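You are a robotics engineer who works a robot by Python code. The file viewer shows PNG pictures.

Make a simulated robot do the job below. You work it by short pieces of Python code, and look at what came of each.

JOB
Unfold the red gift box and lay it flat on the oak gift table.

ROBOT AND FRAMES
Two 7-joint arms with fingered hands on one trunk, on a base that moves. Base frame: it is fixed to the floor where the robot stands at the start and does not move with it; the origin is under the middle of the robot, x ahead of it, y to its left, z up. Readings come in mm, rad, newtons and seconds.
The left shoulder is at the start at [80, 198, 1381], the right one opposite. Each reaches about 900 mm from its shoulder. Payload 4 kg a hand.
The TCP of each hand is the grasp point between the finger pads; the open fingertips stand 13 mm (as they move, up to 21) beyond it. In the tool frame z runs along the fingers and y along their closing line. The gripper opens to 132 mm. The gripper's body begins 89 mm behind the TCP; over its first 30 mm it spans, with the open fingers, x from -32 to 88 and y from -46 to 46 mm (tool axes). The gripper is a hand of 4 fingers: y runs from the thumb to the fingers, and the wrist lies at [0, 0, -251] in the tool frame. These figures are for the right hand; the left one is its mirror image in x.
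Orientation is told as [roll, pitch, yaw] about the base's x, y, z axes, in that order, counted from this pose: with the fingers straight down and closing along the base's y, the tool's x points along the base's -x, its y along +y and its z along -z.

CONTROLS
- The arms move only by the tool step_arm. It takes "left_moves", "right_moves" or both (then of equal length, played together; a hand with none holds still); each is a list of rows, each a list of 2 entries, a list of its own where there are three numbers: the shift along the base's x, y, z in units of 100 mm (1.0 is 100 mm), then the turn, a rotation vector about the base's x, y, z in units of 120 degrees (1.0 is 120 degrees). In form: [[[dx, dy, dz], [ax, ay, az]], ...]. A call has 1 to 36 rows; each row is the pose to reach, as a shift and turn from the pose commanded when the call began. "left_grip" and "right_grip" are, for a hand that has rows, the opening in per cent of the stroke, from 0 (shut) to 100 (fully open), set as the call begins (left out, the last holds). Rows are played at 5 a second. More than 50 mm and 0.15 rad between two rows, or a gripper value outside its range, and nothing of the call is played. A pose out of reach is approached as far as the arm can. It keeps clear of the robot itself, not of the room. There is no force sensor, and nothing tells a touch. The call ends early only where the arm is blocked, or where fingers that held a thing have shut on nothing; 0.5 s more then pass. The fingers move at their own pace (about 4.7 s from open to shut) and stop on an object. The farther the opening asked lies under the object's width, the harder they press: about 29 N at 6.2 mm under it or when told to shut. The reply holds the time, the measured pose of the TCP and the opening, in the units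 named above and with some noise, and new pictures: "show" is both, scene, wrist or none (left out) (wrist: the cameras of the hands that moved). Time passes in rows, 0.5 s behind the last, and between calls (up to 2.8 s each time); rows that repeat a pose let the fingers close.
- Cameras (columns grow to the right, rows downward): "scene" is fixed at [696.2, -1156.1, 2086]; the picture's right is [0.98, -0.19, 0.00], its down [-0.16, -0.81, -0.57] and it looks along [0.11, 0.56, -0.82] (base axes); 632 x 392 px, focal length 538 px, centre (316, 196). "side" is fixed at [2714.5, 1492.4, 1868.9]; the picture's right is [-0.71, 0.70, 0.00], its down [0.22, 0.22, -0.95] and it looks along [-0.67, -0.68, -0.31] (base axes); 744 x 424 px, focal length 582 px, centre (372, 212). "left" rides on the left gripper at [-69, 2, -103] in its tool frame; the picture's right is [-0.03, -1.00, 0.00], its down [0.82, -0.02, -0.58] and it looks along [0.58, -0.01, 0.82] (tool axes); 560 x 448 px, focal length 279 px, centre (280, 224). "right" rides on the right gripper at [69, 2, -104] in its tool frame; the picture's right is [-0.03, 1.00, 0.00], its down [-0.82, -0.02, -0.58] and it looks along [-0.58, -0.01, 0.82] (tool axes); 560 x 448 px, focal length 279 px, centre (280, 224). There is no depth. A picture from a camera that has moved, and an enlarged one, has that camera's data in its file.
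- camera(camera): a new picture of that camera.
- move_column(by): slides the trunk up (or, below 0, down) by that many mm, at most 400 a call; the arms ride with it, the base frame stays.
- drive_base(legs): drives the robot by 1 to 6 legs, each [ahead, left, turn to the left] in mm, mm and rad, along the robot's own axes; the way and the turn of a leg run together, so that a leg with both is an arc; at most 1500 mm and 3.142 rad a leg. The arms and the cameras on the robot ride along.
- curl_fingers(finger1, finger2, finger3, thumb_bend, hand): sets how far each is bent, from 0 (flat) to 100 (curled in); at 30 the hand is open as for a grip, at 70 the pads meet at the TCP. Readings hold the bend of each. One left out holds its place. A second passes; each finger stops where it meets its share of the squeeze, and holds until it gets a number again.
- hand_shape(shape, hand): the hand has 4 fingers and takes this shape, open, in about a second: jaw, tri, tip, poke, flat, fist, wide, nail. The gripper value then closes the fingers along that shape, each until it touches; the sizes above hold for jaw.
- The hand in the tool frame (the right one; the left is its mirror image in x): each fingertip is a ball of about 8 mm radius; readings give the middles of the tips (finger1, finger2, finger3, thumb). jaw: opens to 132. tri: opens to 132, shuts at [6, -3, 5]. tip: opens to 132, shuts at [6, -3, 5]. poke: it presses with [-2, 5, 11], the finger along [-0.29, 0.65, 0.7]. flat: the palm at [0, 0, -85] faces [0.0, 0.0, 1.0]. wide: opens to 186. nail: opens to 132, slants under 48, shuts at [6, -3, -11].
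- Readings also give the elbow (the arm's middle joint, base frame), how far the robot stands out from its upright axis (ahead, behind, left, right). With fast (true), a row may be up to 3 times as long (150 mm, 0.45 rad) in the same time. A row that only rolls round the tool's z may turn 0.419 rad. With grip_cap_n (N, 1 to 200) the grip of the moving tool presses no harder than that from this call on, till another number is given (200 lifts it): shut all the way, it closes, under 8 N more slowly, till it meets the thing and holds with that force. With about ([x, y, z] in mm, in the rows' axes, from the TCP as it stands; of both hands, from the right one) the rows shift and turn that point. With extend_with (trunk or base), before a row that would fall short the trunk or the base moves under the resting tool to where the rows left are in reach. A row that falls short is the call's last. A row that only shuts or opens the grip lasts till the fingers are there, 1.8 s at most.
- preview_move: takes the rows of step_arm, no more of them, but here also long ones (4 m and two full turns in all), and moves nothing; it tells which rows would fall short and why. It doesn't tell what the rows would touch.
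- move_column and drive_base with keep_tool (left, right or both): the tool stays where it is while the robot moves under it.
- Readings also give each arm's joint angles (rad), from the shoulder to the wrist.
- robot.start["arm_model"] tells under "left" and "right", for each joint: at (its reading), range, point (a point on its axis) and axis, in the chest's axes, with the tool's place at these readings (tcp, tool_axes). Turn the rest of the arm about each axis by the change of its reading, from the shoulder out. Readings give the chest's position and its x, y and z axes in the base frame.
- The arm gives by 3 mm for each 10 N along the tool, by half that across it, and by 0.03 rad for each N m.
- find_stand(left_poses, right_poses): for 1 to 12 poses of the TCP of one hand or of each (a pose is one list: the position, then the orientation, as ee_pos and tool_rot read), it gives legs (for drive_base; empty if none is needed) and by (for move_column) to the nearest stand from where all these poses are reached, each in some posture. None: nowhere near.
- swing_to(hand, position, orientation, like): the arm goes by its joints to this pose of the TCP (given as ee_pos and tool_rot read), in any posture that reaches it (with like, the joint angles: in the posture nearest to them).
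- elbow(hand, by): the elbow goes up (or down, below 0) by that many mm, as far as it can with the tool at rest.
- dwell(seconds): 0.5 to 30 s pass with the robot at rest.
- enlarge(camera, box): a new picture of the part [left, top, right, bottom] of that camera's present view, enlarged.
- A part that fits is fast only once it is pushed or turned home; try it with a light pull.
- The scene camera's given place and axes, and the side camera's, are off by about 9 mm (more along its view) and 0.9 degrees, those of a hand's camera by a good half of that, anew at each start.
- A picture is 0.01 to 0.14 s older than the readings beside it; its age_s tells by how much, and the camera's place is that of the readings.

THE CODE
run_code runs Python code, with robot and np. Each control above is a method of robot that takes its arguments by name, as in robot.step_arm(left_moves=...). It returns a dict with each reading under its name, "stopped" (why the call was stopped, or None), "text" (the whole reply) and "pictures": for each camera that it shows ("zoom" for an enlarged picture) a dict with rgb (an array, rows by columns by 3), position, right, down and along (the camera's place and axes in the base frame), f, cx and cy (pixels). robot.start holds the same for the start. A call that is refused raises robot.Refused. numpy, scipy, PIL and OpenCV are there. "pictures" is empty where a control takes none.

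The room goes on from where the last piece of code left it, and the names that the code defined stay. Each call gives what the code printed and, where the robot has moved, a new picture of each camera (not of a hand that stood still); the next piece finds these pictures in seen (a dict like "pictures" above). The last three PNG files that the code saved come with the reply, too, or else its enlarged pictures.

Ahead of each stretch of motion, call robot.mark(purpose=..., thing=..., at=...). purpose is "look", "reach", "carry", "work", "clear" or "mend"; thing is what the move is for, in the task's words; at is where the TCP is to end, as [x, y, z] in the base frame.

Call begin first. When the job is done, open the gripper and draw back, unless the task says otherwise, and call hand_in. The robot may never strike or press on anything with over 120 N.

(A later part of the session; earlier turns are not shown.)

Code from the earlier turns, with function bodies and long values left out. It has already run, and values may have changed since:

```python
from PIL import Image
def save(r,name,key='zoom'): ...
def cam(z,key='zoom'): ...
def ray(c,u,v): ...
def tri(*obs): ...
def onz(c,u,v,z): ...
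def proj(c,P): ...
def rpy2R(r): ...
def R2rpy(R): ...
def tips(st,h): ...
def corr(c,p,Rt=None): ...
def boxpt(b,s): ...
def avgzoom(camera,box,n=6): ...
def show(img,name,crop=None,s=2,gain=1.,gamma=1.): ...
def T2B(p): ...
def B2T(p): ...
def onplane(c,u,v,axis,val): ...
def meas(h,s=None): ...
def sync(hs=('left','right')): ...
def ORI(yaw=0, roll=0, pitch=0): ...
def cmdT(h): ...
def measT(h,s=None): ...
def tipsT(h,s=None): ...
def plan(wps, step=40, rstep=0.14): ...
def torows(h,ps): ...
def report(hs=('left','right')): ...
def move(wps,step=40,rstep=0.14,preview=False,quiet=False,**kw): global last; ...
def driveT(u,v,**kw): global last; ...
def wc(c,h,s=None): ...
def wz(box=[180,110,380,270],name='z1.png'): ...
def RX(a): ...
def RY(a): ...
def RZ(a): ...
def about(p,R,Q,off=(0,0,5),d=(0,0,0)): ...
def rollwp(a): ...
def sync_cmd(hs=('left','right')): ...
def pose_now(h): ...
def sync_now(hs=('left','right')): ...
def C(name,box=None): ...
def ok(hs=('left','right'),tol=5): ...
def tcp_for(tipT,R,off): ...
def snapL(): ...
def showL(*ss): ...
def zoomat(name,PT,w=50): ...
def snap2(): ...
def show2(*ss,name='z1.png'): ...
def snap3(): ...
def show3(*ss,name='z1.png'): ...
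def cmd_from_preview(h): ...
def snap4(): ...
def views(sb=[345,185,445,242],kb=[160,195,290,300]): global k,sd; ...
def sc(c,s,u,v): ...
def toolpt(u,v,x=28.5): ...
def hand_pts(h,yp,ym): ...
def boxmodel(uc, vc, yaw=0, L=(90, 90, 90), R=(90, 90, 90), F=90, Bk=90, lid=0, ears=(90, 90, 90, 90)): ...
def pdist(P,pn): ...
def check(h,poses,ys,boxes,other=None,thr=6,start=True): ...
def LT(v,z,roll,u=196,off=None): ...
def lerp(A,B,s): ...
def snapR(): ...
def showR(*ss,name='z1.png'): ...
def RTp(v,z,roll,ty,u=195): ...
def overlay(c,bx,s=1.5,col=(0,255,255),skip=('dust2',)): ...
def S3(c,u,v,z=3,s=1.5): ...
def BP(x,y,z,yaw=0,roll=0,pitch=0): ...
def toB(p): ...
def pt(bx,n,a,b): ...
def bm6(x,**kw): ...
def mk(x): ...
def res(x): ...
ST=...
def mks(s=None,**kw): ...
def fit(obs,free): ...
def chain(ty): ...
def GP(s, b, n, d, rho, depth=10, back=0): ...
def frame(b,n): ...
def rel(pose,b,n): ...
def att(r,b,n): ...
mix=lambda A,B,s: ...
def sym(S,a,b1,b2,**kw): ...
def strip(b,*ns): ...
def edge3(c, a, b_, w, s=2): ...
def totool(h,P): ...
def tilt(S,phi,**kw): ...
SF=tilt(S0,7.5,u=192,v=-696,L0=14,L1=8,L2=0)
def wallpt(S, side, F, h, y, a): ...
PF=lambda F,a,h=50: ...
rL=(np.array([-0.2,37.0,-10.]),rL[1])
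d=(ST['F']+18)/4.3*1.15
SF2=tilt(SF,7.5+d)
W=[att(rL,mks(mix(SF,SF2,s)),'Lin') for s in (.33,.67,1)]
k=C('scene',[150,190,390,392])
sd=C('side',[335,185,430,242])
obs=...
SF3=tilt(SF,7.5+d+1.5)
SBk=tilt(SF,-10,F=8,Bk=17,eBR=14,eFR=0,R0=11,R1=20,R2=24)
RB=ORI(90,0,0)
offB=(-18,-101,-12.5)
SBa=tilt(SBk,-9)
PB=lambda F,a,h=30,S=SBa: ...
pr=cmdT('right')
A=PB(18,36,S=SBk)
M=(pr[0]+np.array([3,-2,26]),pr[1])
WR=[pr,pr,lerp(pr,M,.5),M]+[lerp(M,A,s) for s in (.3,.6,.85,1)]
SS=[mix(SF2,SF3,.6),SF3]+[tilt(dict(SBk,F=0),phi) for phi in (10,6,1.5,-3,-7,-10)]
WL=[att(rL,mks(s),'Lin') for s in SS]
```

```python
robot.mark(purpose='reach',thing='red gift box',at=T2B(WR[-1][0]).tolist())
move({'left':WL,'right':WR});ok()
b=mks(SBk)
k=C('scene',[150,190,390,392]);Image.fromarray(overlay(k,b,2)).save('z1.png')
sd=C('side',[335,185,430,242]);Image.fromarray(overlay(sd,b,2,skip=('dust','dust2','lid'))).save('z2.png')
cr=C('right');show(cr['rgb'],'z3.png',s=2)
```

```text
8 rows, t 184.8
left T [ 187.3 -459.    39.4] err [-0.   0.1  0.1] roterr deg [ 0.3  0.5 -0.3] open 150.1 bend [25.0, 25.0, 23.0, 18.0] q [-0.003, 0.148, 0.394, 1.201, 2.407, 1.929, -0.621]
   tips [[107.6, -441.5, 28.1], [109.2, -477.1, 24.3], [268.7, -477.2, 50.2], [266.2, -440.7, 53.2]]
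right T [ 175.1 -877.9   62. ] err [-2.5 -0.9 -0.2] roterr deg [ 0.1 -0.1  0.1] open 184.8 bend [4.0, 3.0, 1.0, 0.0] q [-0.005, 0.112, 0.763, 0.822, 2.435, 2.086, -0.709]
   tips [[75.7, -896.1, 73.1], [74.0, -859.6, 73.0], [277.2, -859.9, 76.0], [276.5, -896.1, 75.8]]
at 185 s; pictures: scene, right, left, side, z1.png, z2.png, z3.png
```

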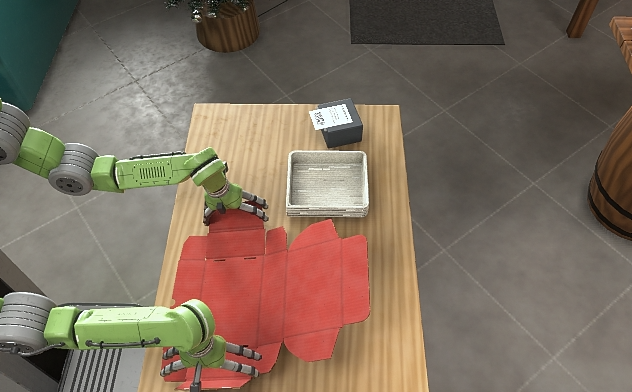

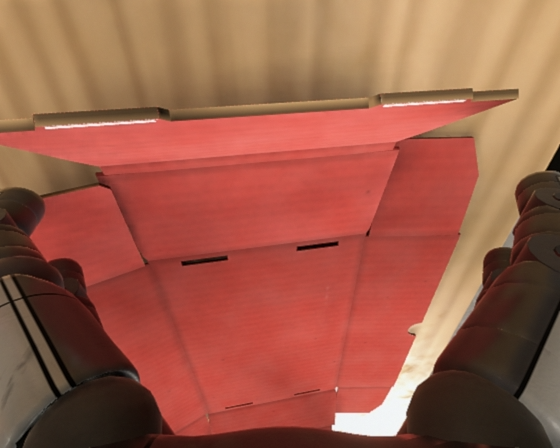

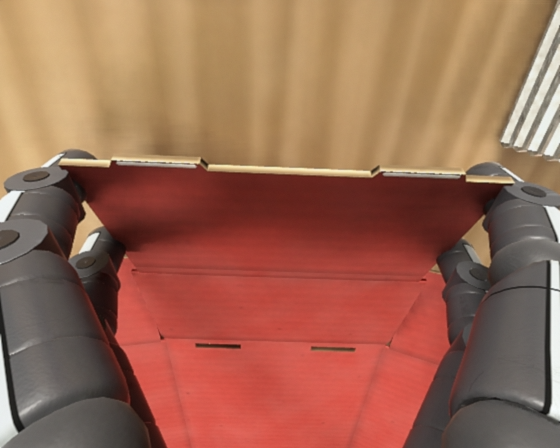

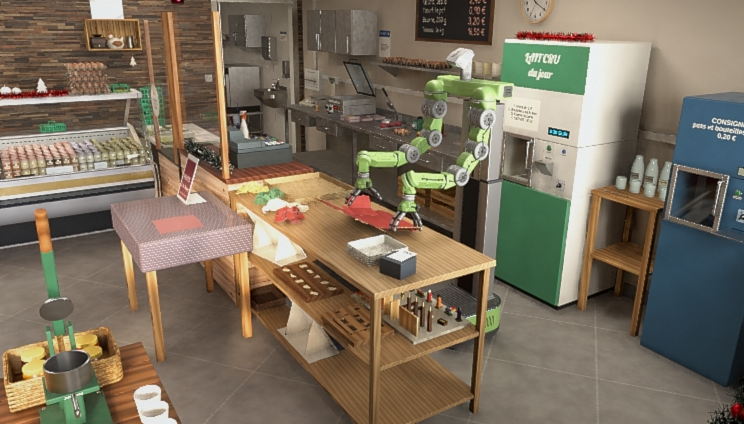

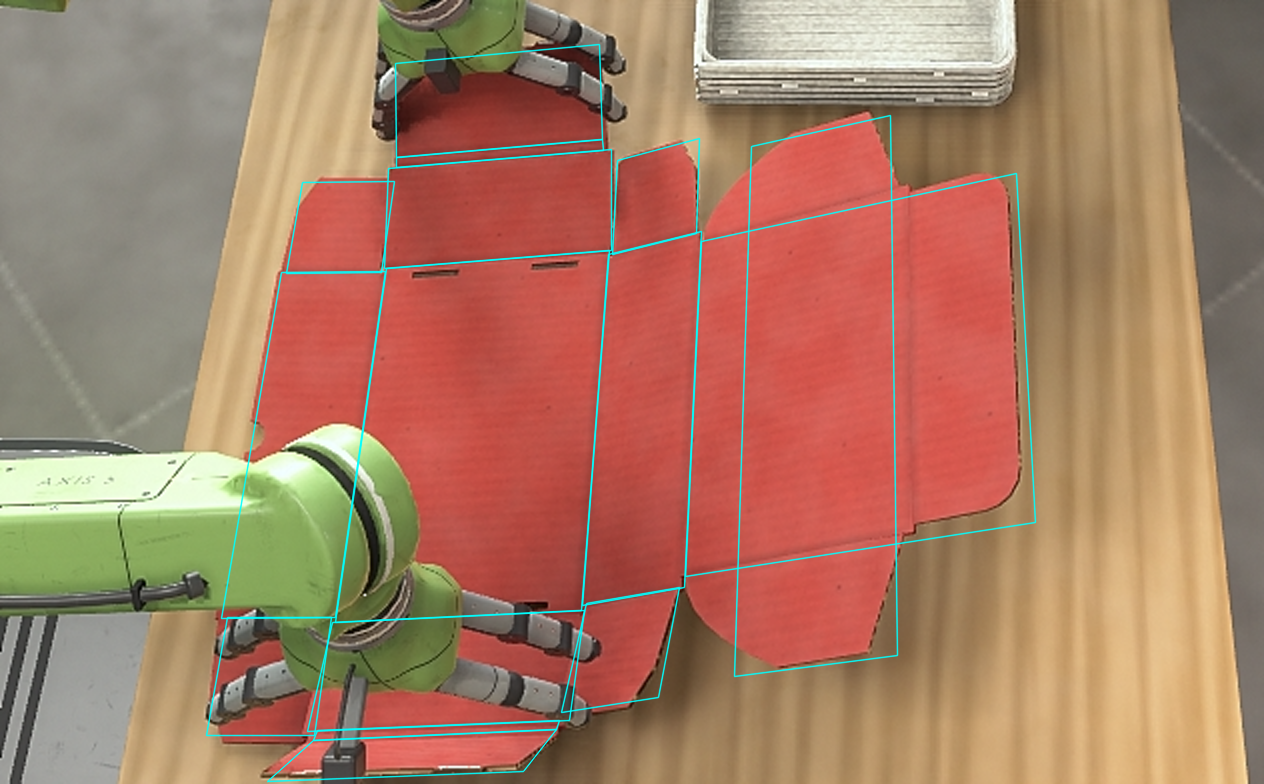

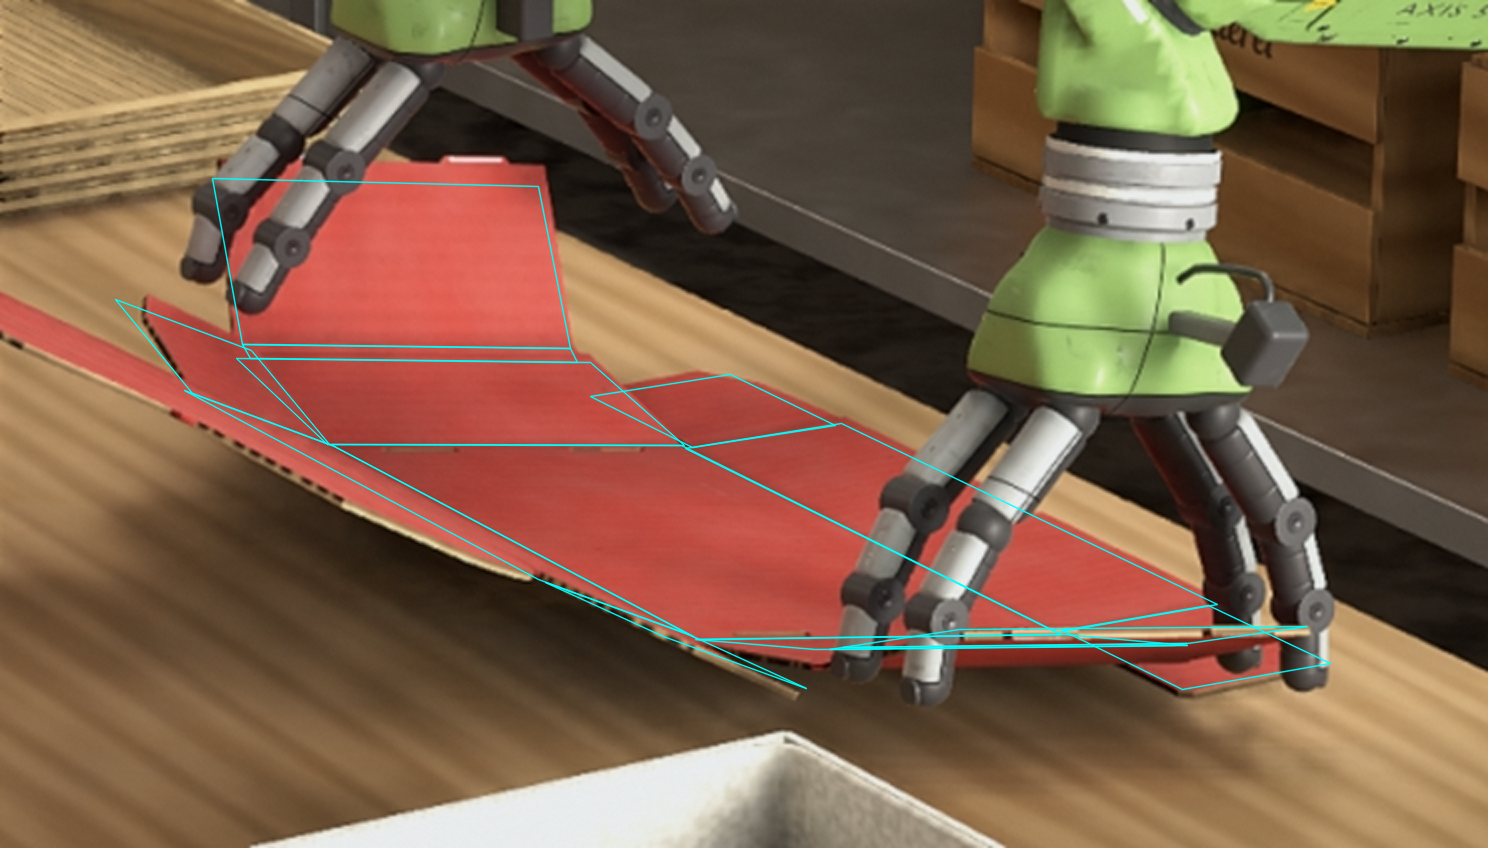

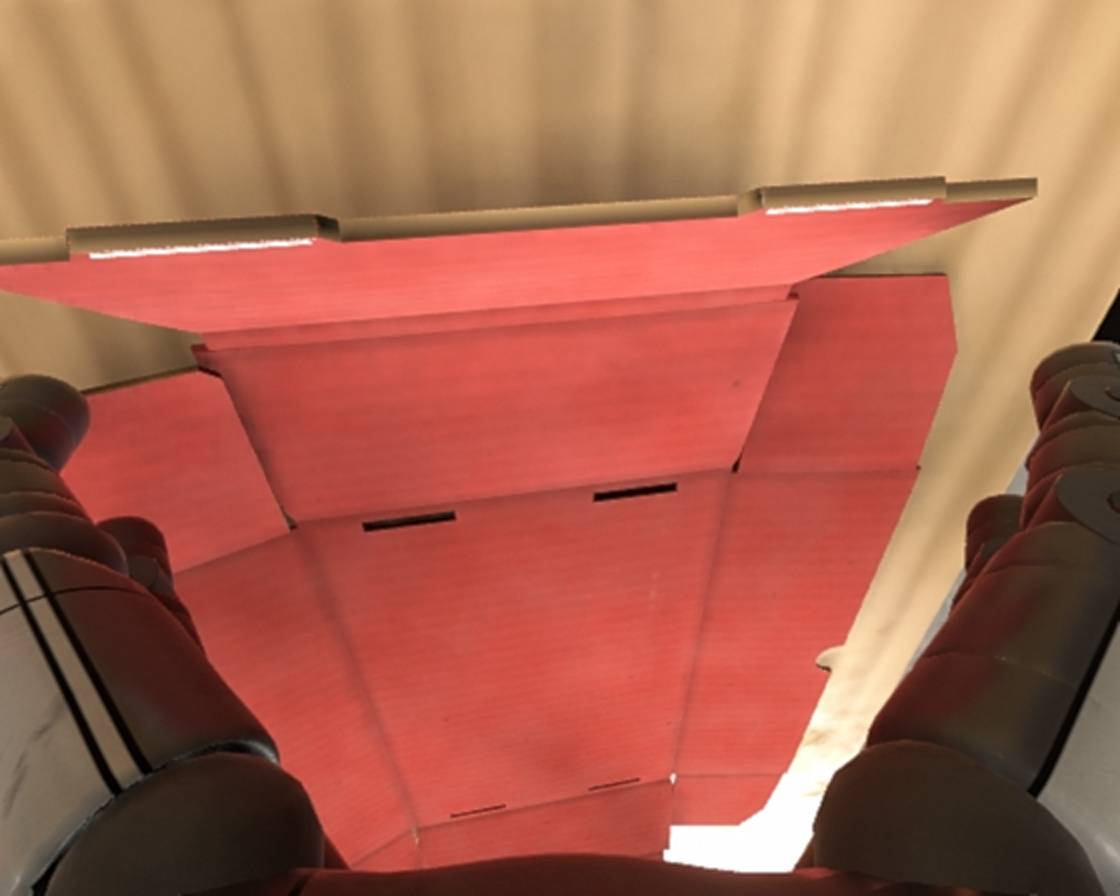

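```python
Q=((17,22),(14,10),(11,1),(8,-5),(0,-5),(-7,-5),(-11,-4))
W=[PB(F,a,h=35) for F,a in Q]
print([wallpt(SBa,1,F,35,-163,a).round() for F,a in Q])
check('right',W,(102,102),strip(mks(SBa,R0=12,R2=27),'earBR'),thr=5)
robot.mark(purpose='work',thing='red gift box',at=T2B(W[-1][0]).tolist())
move({'right':W},step=10);ok()
b=mks(SBa,Bk=-8,eBR=-16)
k=C('scene',[150,190,390,392]);Image.fromarray(overlay(k,b,2)).save('z1.png')
sd=C('side',[300,170,430,250]);show(sd['rgb'],'z2.png',s=2);Image.fromarray(overlay(sd,b,2,skip=('dust','dust2'))).save('z3.png')
```

```text
[array([ 291., -859.,   61.]), array([ 298., -859.,   49.]), array([ 302., -859.,   39.]), array([ 304., -859.,   31.]), array([ 305., -859.,   27.]), array([ 304., -859.,   22.]), array([ 304., -859.,   21.])]
 seg 0 [ 190. -877.   49.] 
 seg 1 [ 197. -877.   36.] 
 seg 2 [ 201. -877.   26.] 
 seg 3 [ 203. -877.   19.] Pdist-Rin 2, Ptip-Rin 5
 seg 4 [ 204. -877.   14.] Pdist-Rin -0, Pmid-Rin 3, Ptip-Rin 4
 seg 5 [ 203. -877.   10.] Mprox-Rin 4, Pdist-Rin -2, Pdist-Rout 4, Pdist-Rstrip 3, Pmid-Rin 1, Ptip-Rin 4, Ptip-Rout 3, Ptip-Rstrip 5
 seg 6 [ 203. -877.    8.] Mmid-Rin 5, Mprox-Rin 3, Pdist-Rin -2, Pdist-Rout 3, Pdist-Rstrip 2, Pmid-Rin 0, Ptip-Rin 5, Ptip-Rout 3, Ptip-Rstrip 5
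10 rows, t 187.5
right T [ 203.1 -876.7    9.6] err [-0.   0.3  1.2] roterr deg [ 0.2 -0.9  0. ] open 184.4 bend [4.0, 3.0, 2.0, 0.0] q [-0.005, 0.311, 0.511, 0.7, 2.574, 1.817, -0.569]
   tips [[103.5, -894.7, 19.3], [101.9, -858.2, 19.2], [305.0, -858.8, 25.1], [303.8, -894.2, 25.4]]
at 188 s; pictures: scene, right, side, z1.png, z2.png, z3.png
```

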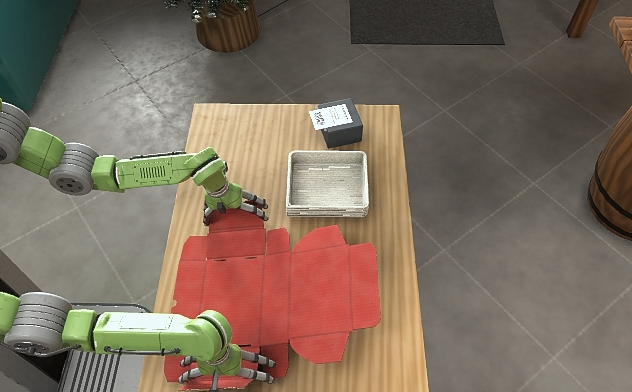

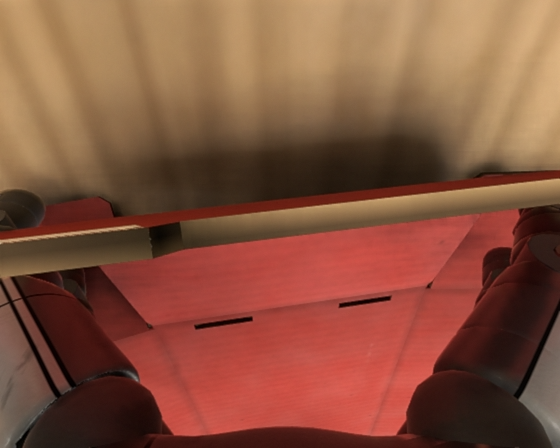

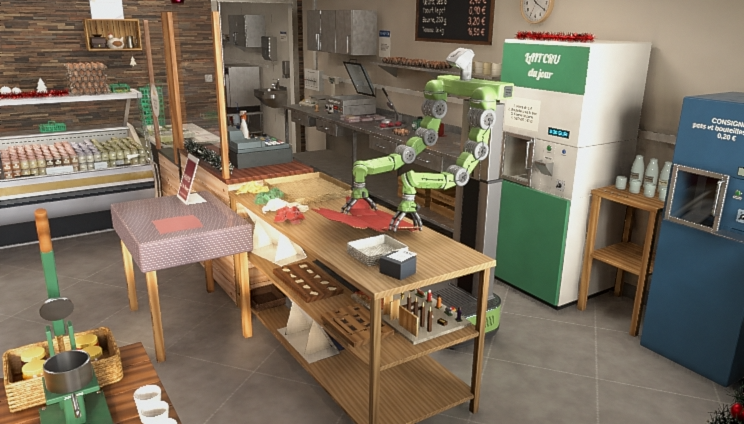

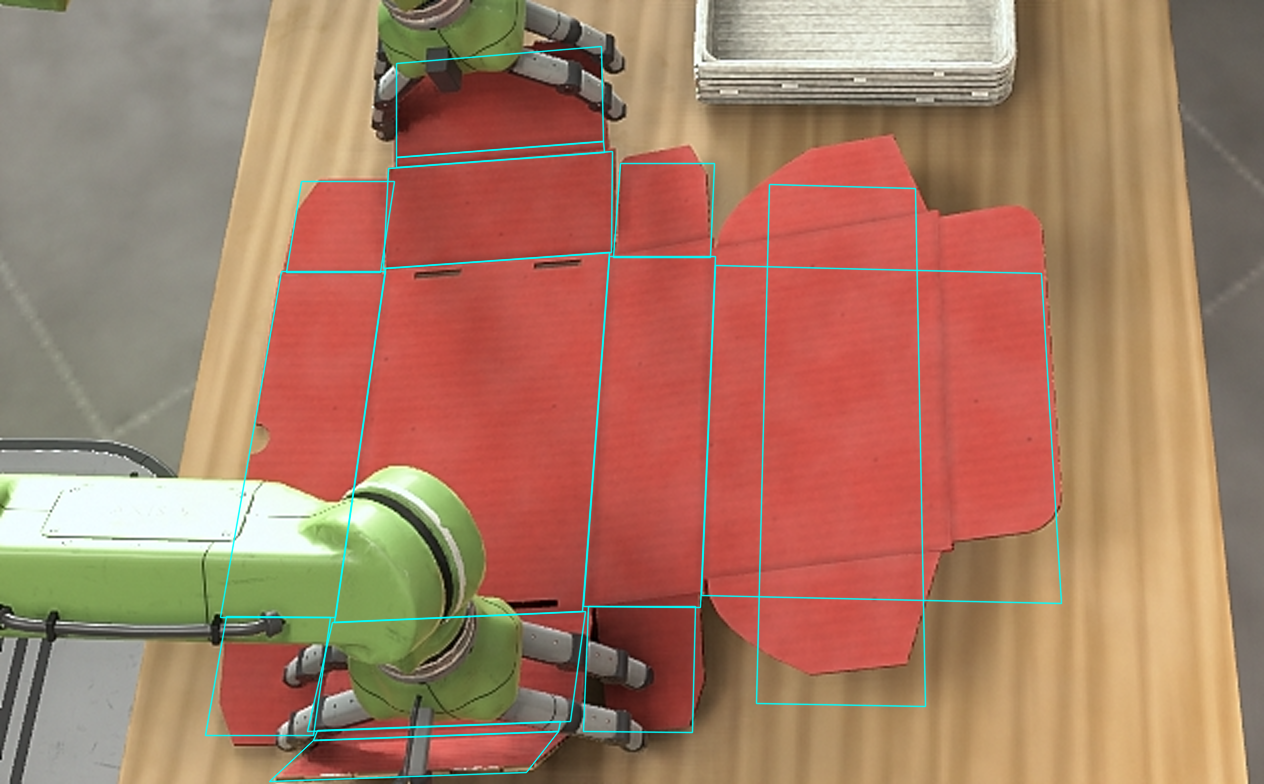

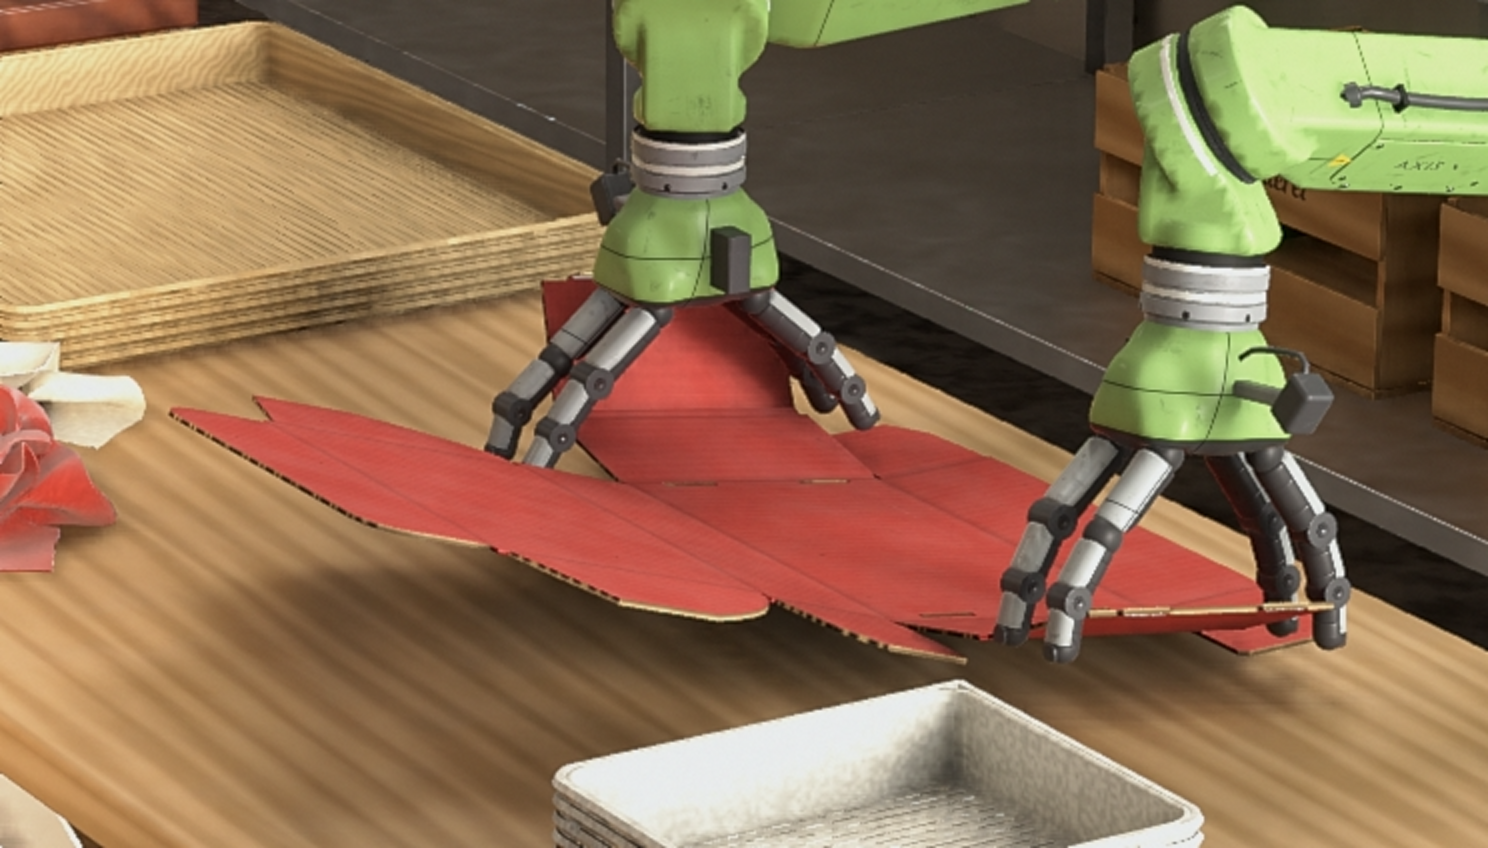

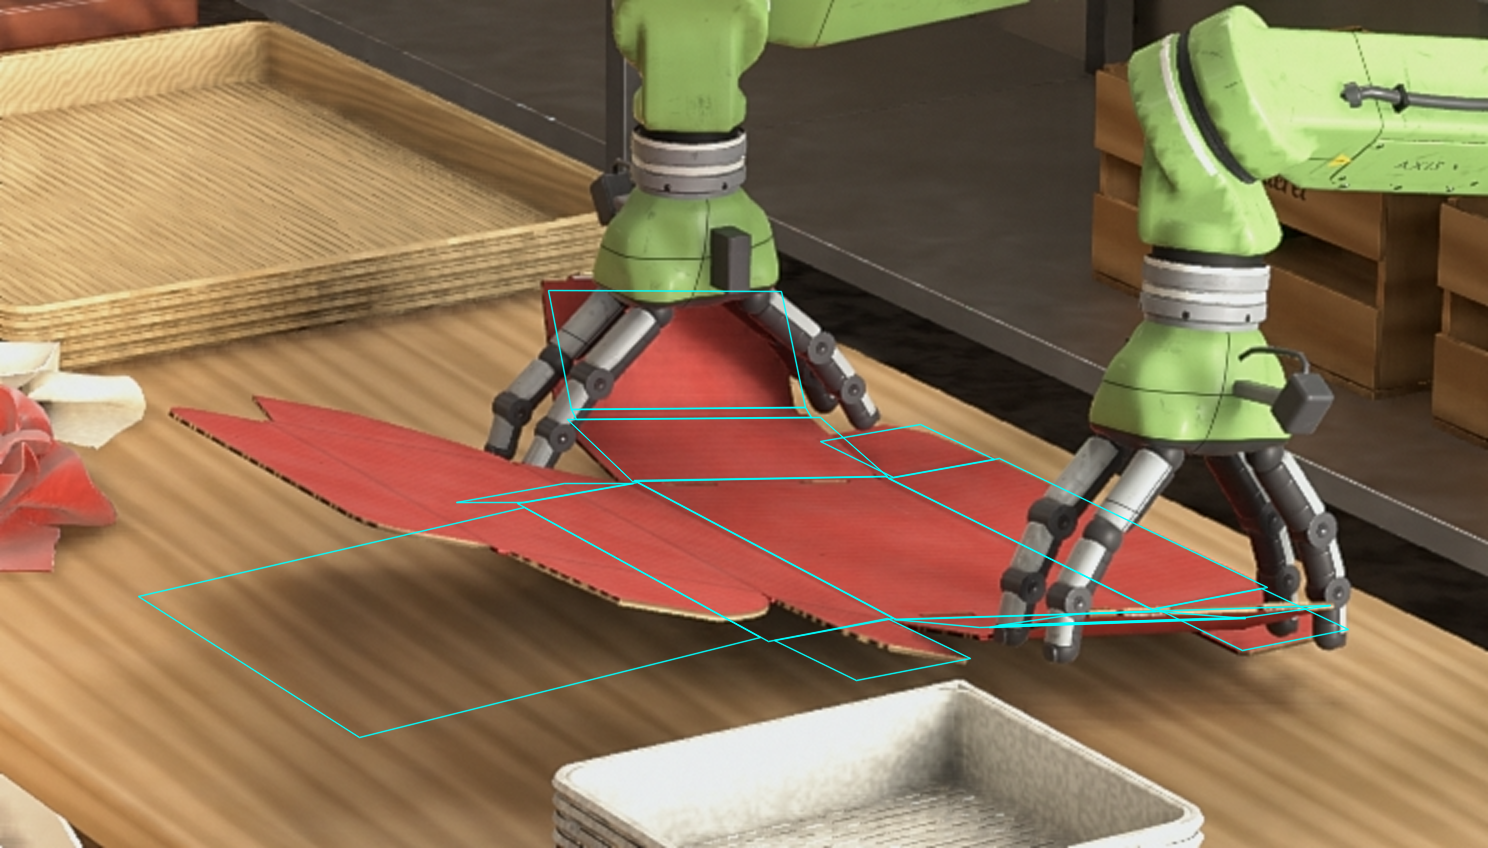

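```python
PBw=lambda F,a,h=60,y=-66:(tcp_for(wallpt(SBa,1,F,h,y,a),RB,offB),RB)
pr=cmdT('right')
W=[(pr[0]+np.array([2,3,30]),RB),(pr[0]+np.array([8,28,52]),RB),PBw(15,26,y=-95),PBw(14,15),PBw(6,9.5),PBw(-3,9.5),PBw(-9,9.5),PBw(-13,9.5)]
check('right',W[:4],(102,102),mks(SBa,R0=12,R2=27,Bk=14,eBR=-8),('left',cmdT('left'),(82,82)),thr=5)
robot.mark(purpose='work',thing='red gift box',at=T2B(W[-1][0]).tolist())
move({'right':W},step=35);ok()
b=mks(SBa,Bk=-10,eBR=-8)
k=C('scene',[150,190,390,392]);Image.fromarray(overlay(k,b,2)).save('z1.png')
sd=C('side',[300,170,430,250]);show(sd['rgb'],'z2.png',s=2);Image.fromarray(overlay(sd,b,2,skip=('dust','dust2'))).save('z3.png')
```

```text
seg 0 [ 205. -874.   38.] Mdist-earBR -9, Mtip-earBR -9, Pdist-Rin -0, Pdist-Rstrip 4, Pmid-Rin 3, Ptip-Rin 4, Ptip-Rout 4
 seg 1 [ 211. -849.   60.] 
 seg 2 [ 213. -809.   62.] 
 seg 3 [ 218. -780.   51.] Mtip-B 4
9 rows, t 189.9
right T [ 228.2 -780.8   19.2] err [-0.6 -0.8  0.3] roterr deg [ 0.1 -0.2  0.1] open 184.5 bend [4.0, 3.0, 0.0, 0.0] q [-0.185, 0.529, 0.358, 0.585, 2.597, 1.765, -0.365]
   tips [[128.7, -799.0, 30.0], [127.0, -762.5, 29.9], [332.1, -762.4, 34.5], [329.1, -798.1, 33.9]]
at 190 s; pictures: scene, right, side, z1.png, z2.png, z3.png
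```

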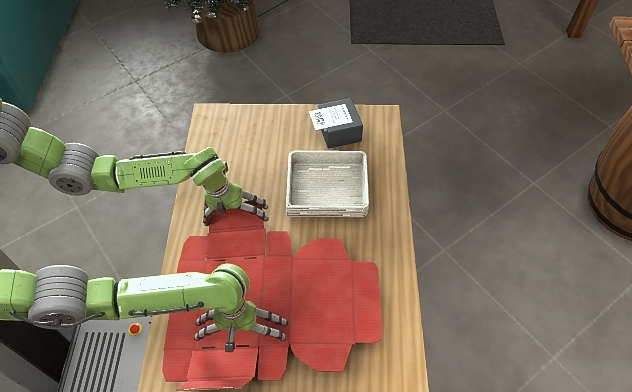

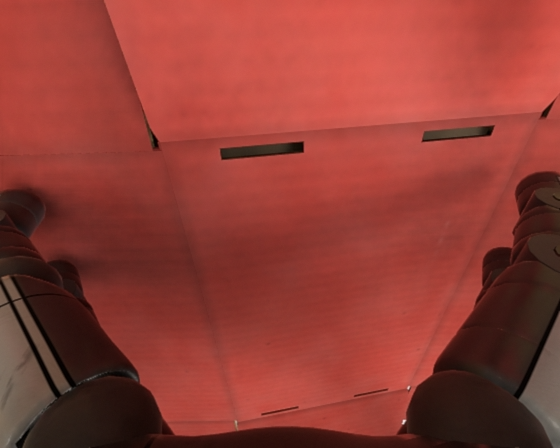

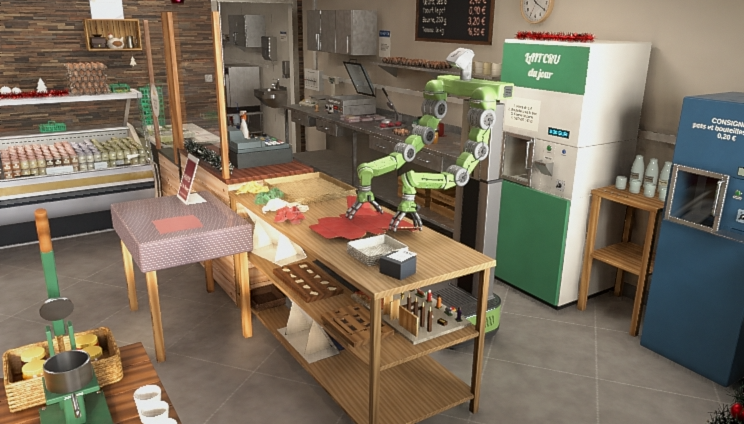

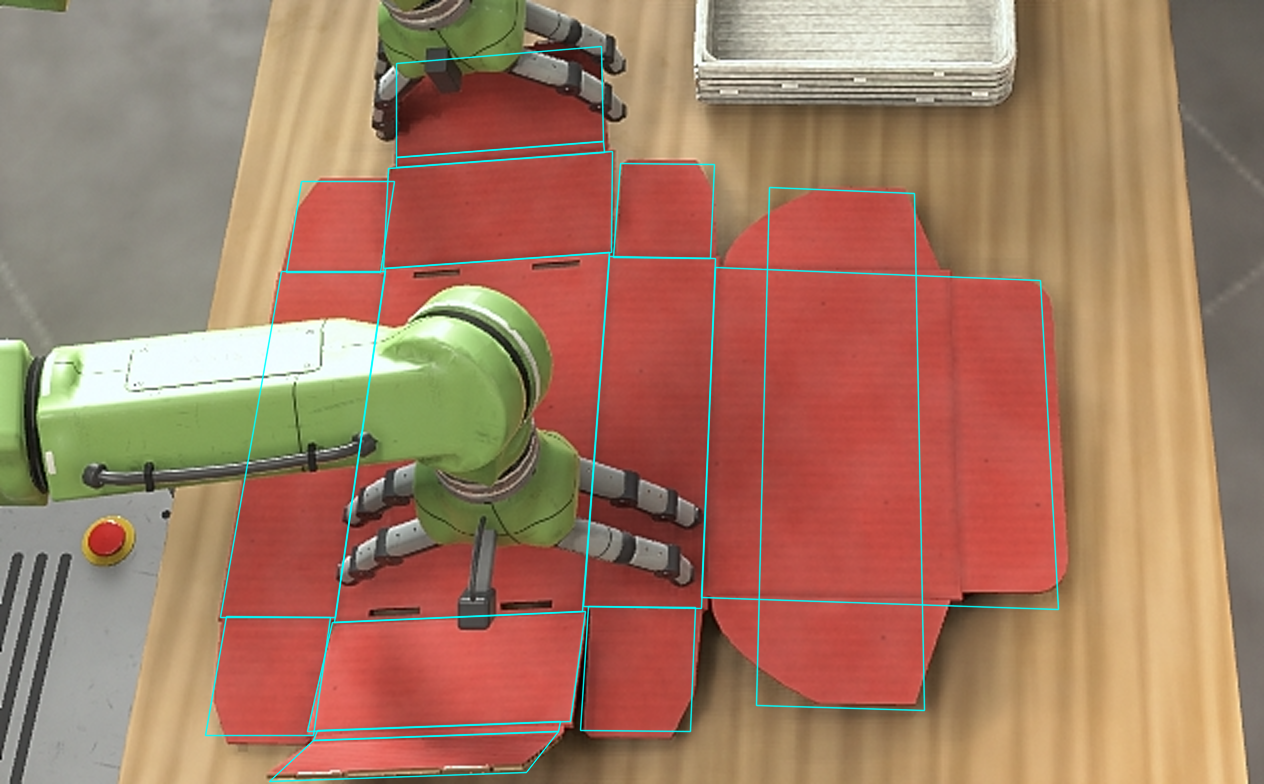

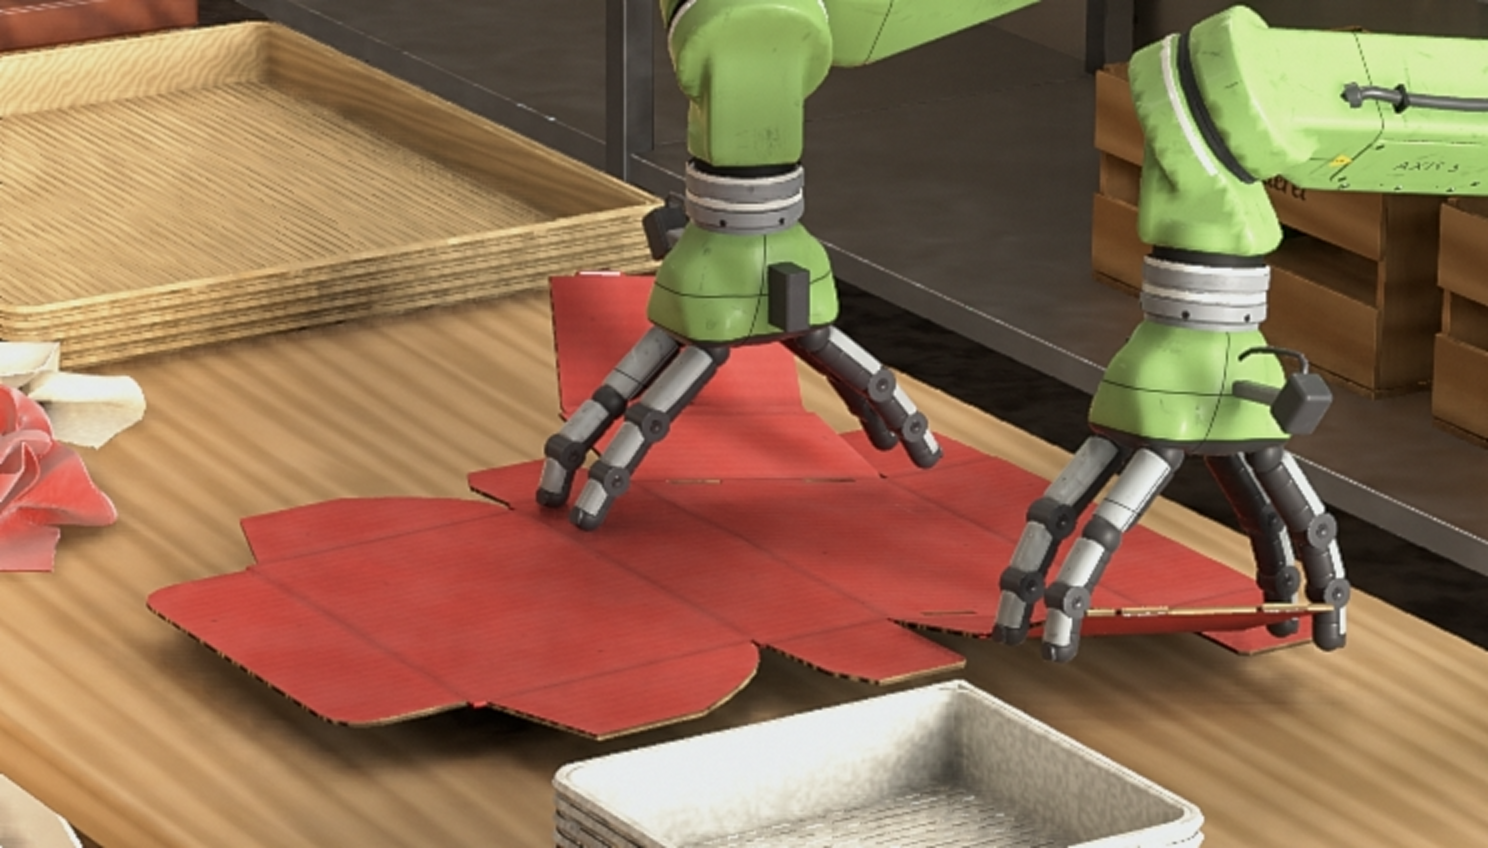

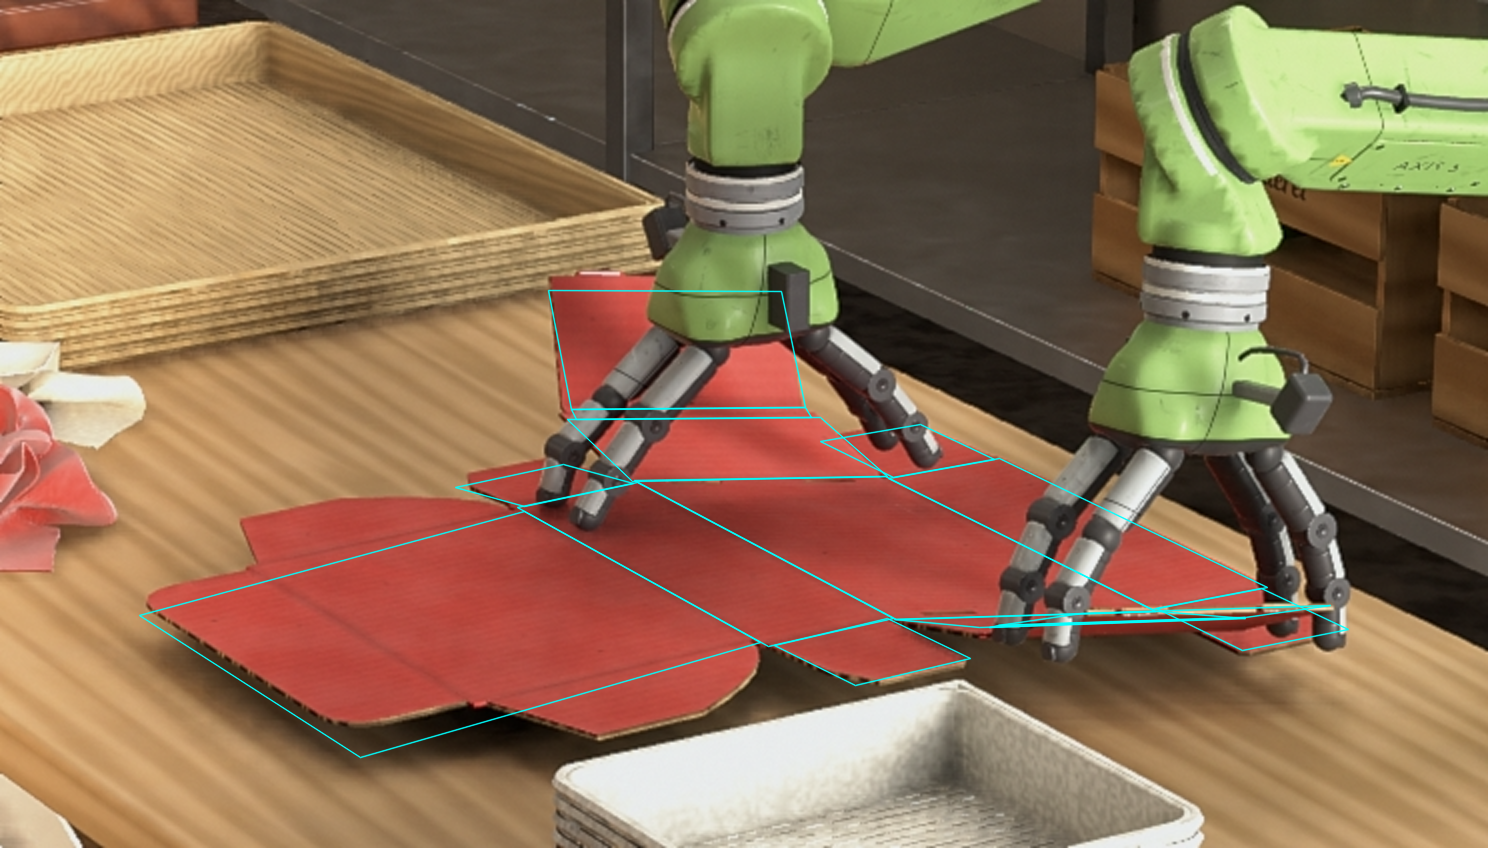

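```python
SL=tilt(SBk,0,F=0,Bk=0,lid=0,eFR=0,eBR=0,eFL=0,eBL=0,R0=12,R1=22,R2=24)
b=mks(SL);P=GP(-1,b,'Rin',36,45,depth=16,back=18);pr=cmdT('right')
M=(np.array([212,-830,62.]),lerp(pr,P,.3)[1])
WR=[(pr[0]+np.array([-3,-8,24]),lerp(pr,P,.1)[1]),lerp((pr[0]+np.array([-3,-8,24]),lerp(pr,P,.1)[1]),M,.55),M]+[lerp(M,P,s) for s in (.22,.44,.66,.85,1)]
SS=[tilt(SL,phi) for phi in (-9.5,-8,-6,-4,-2,-.7,0,0)]
WL=[att(rL,mks(s),'Lin') for s in SS]
check('left',WL,(82,82),[strip(mks(s),'Lin') for s in SS],thr=8)
check('right',WR,(102,102),[mks(s) for s in SS],thr=8,other=('left',WL[-1],(82,82)))
r=move({'left':WL,'right':WR},preview=True);assert r['text'].startswith('every row')
robot.mark(purpose='reach',thing='red gift box',at=T2B(WR[-1][0]).tolist())
move({'left':WL,'right':WR});ok()
k=C('scene',[150,190,390,392]);Image.fromarray(overlay(k,b,2)).save('z1.png')
sd=C('side',[300,170,430,250]);show(sd['rgb'],'z2.png',s=2)
SK=('dust2','dust','lid','Lin','Lout','Lstrip','earFL','earBL','earFR','earBR','F','B','base')
cr=C('right');Image.fromarray(overlay(cr,b,2,skip=SK)).save('z3.png')
```

```text
seg 0 [ 187. -459.   39.] 
 seg 1 [ 188. -459.   37.] 
 seg 2 [ 189. -459.   34.] 
 seg 3 [ 190. -459.   31.] 
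 seg 4 [ 191. -459.   29.] 
 seg 5 [ 191. -459.   27.] 
 seg 6 [ 192. -459.   26.] 
 seg 7 [ 192. -459.   26.] 
 seg 0 [ 226. -788.   43.] Mtip-B 6
 seg 1 [ 218. -811.   53.] 
 seg 2 [ 212. -830.   62.] 
 seg 3 [ 208. -848.   60.] 
 seg 4 [ 203. -866.   58.] 
 seg 5 [ 199. -884.   56.] 
 seg 6 [ 195. -900.   54.] 
 seg 7 [ 192. -912.   52.] 
8 rows every row is in reach
left fingertips at the last pose, as now bent (base frame): [[567.0, -303.0, 851.0], [559.0, -338.0, 847.0], [717.0, -372.0, 847.0], [723.0, -335.0, 849.0]]
right fingertips at the last pose, as now bent (base frame): [[446.0, -764.0, 896.0], [450.0, -739.0, 872.0], [651.0, -780.0, 873.0], [643.0, -805.0, 899.0]]
8 rows, t 192.6
left T [ 191.4 -458.5   26.2] err [-0.4  0.6  0.1] roterr deg [-0.1  0.2 -0.4] open 150.3 bend [25.0, 24.0, 24.0, 18.0] q [0.002, 0.34, 0.332, 0.962, 2.368, 2.012, -0.675]
   tips [[111.0, -441.0, 28.3], [110.5, -476.5, 24.7], [272.4, -476.4, 23.4], [270.8, -440.2, 26.2]]
right T [ 188.8 -912.8   53.4] err [-3.2 -0.5  1. ] roterr deg [0.1 0.  0.3] open 184.4 bend [4.0, 3.0, 3.0, 0.0] q [-0.286, 0.408, 0.469, 0.497, 1.74, 1.984, -0.316]
   tips [[89.4, -918.1, 74.1], [87.6, -892.4, 48.2], [290.7, -889.8, 48.5], [289.8, -914.5, 75.8]]
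at 193 s; pictures: scene, right, left, side, z1.png, z2.png, z3.png
```

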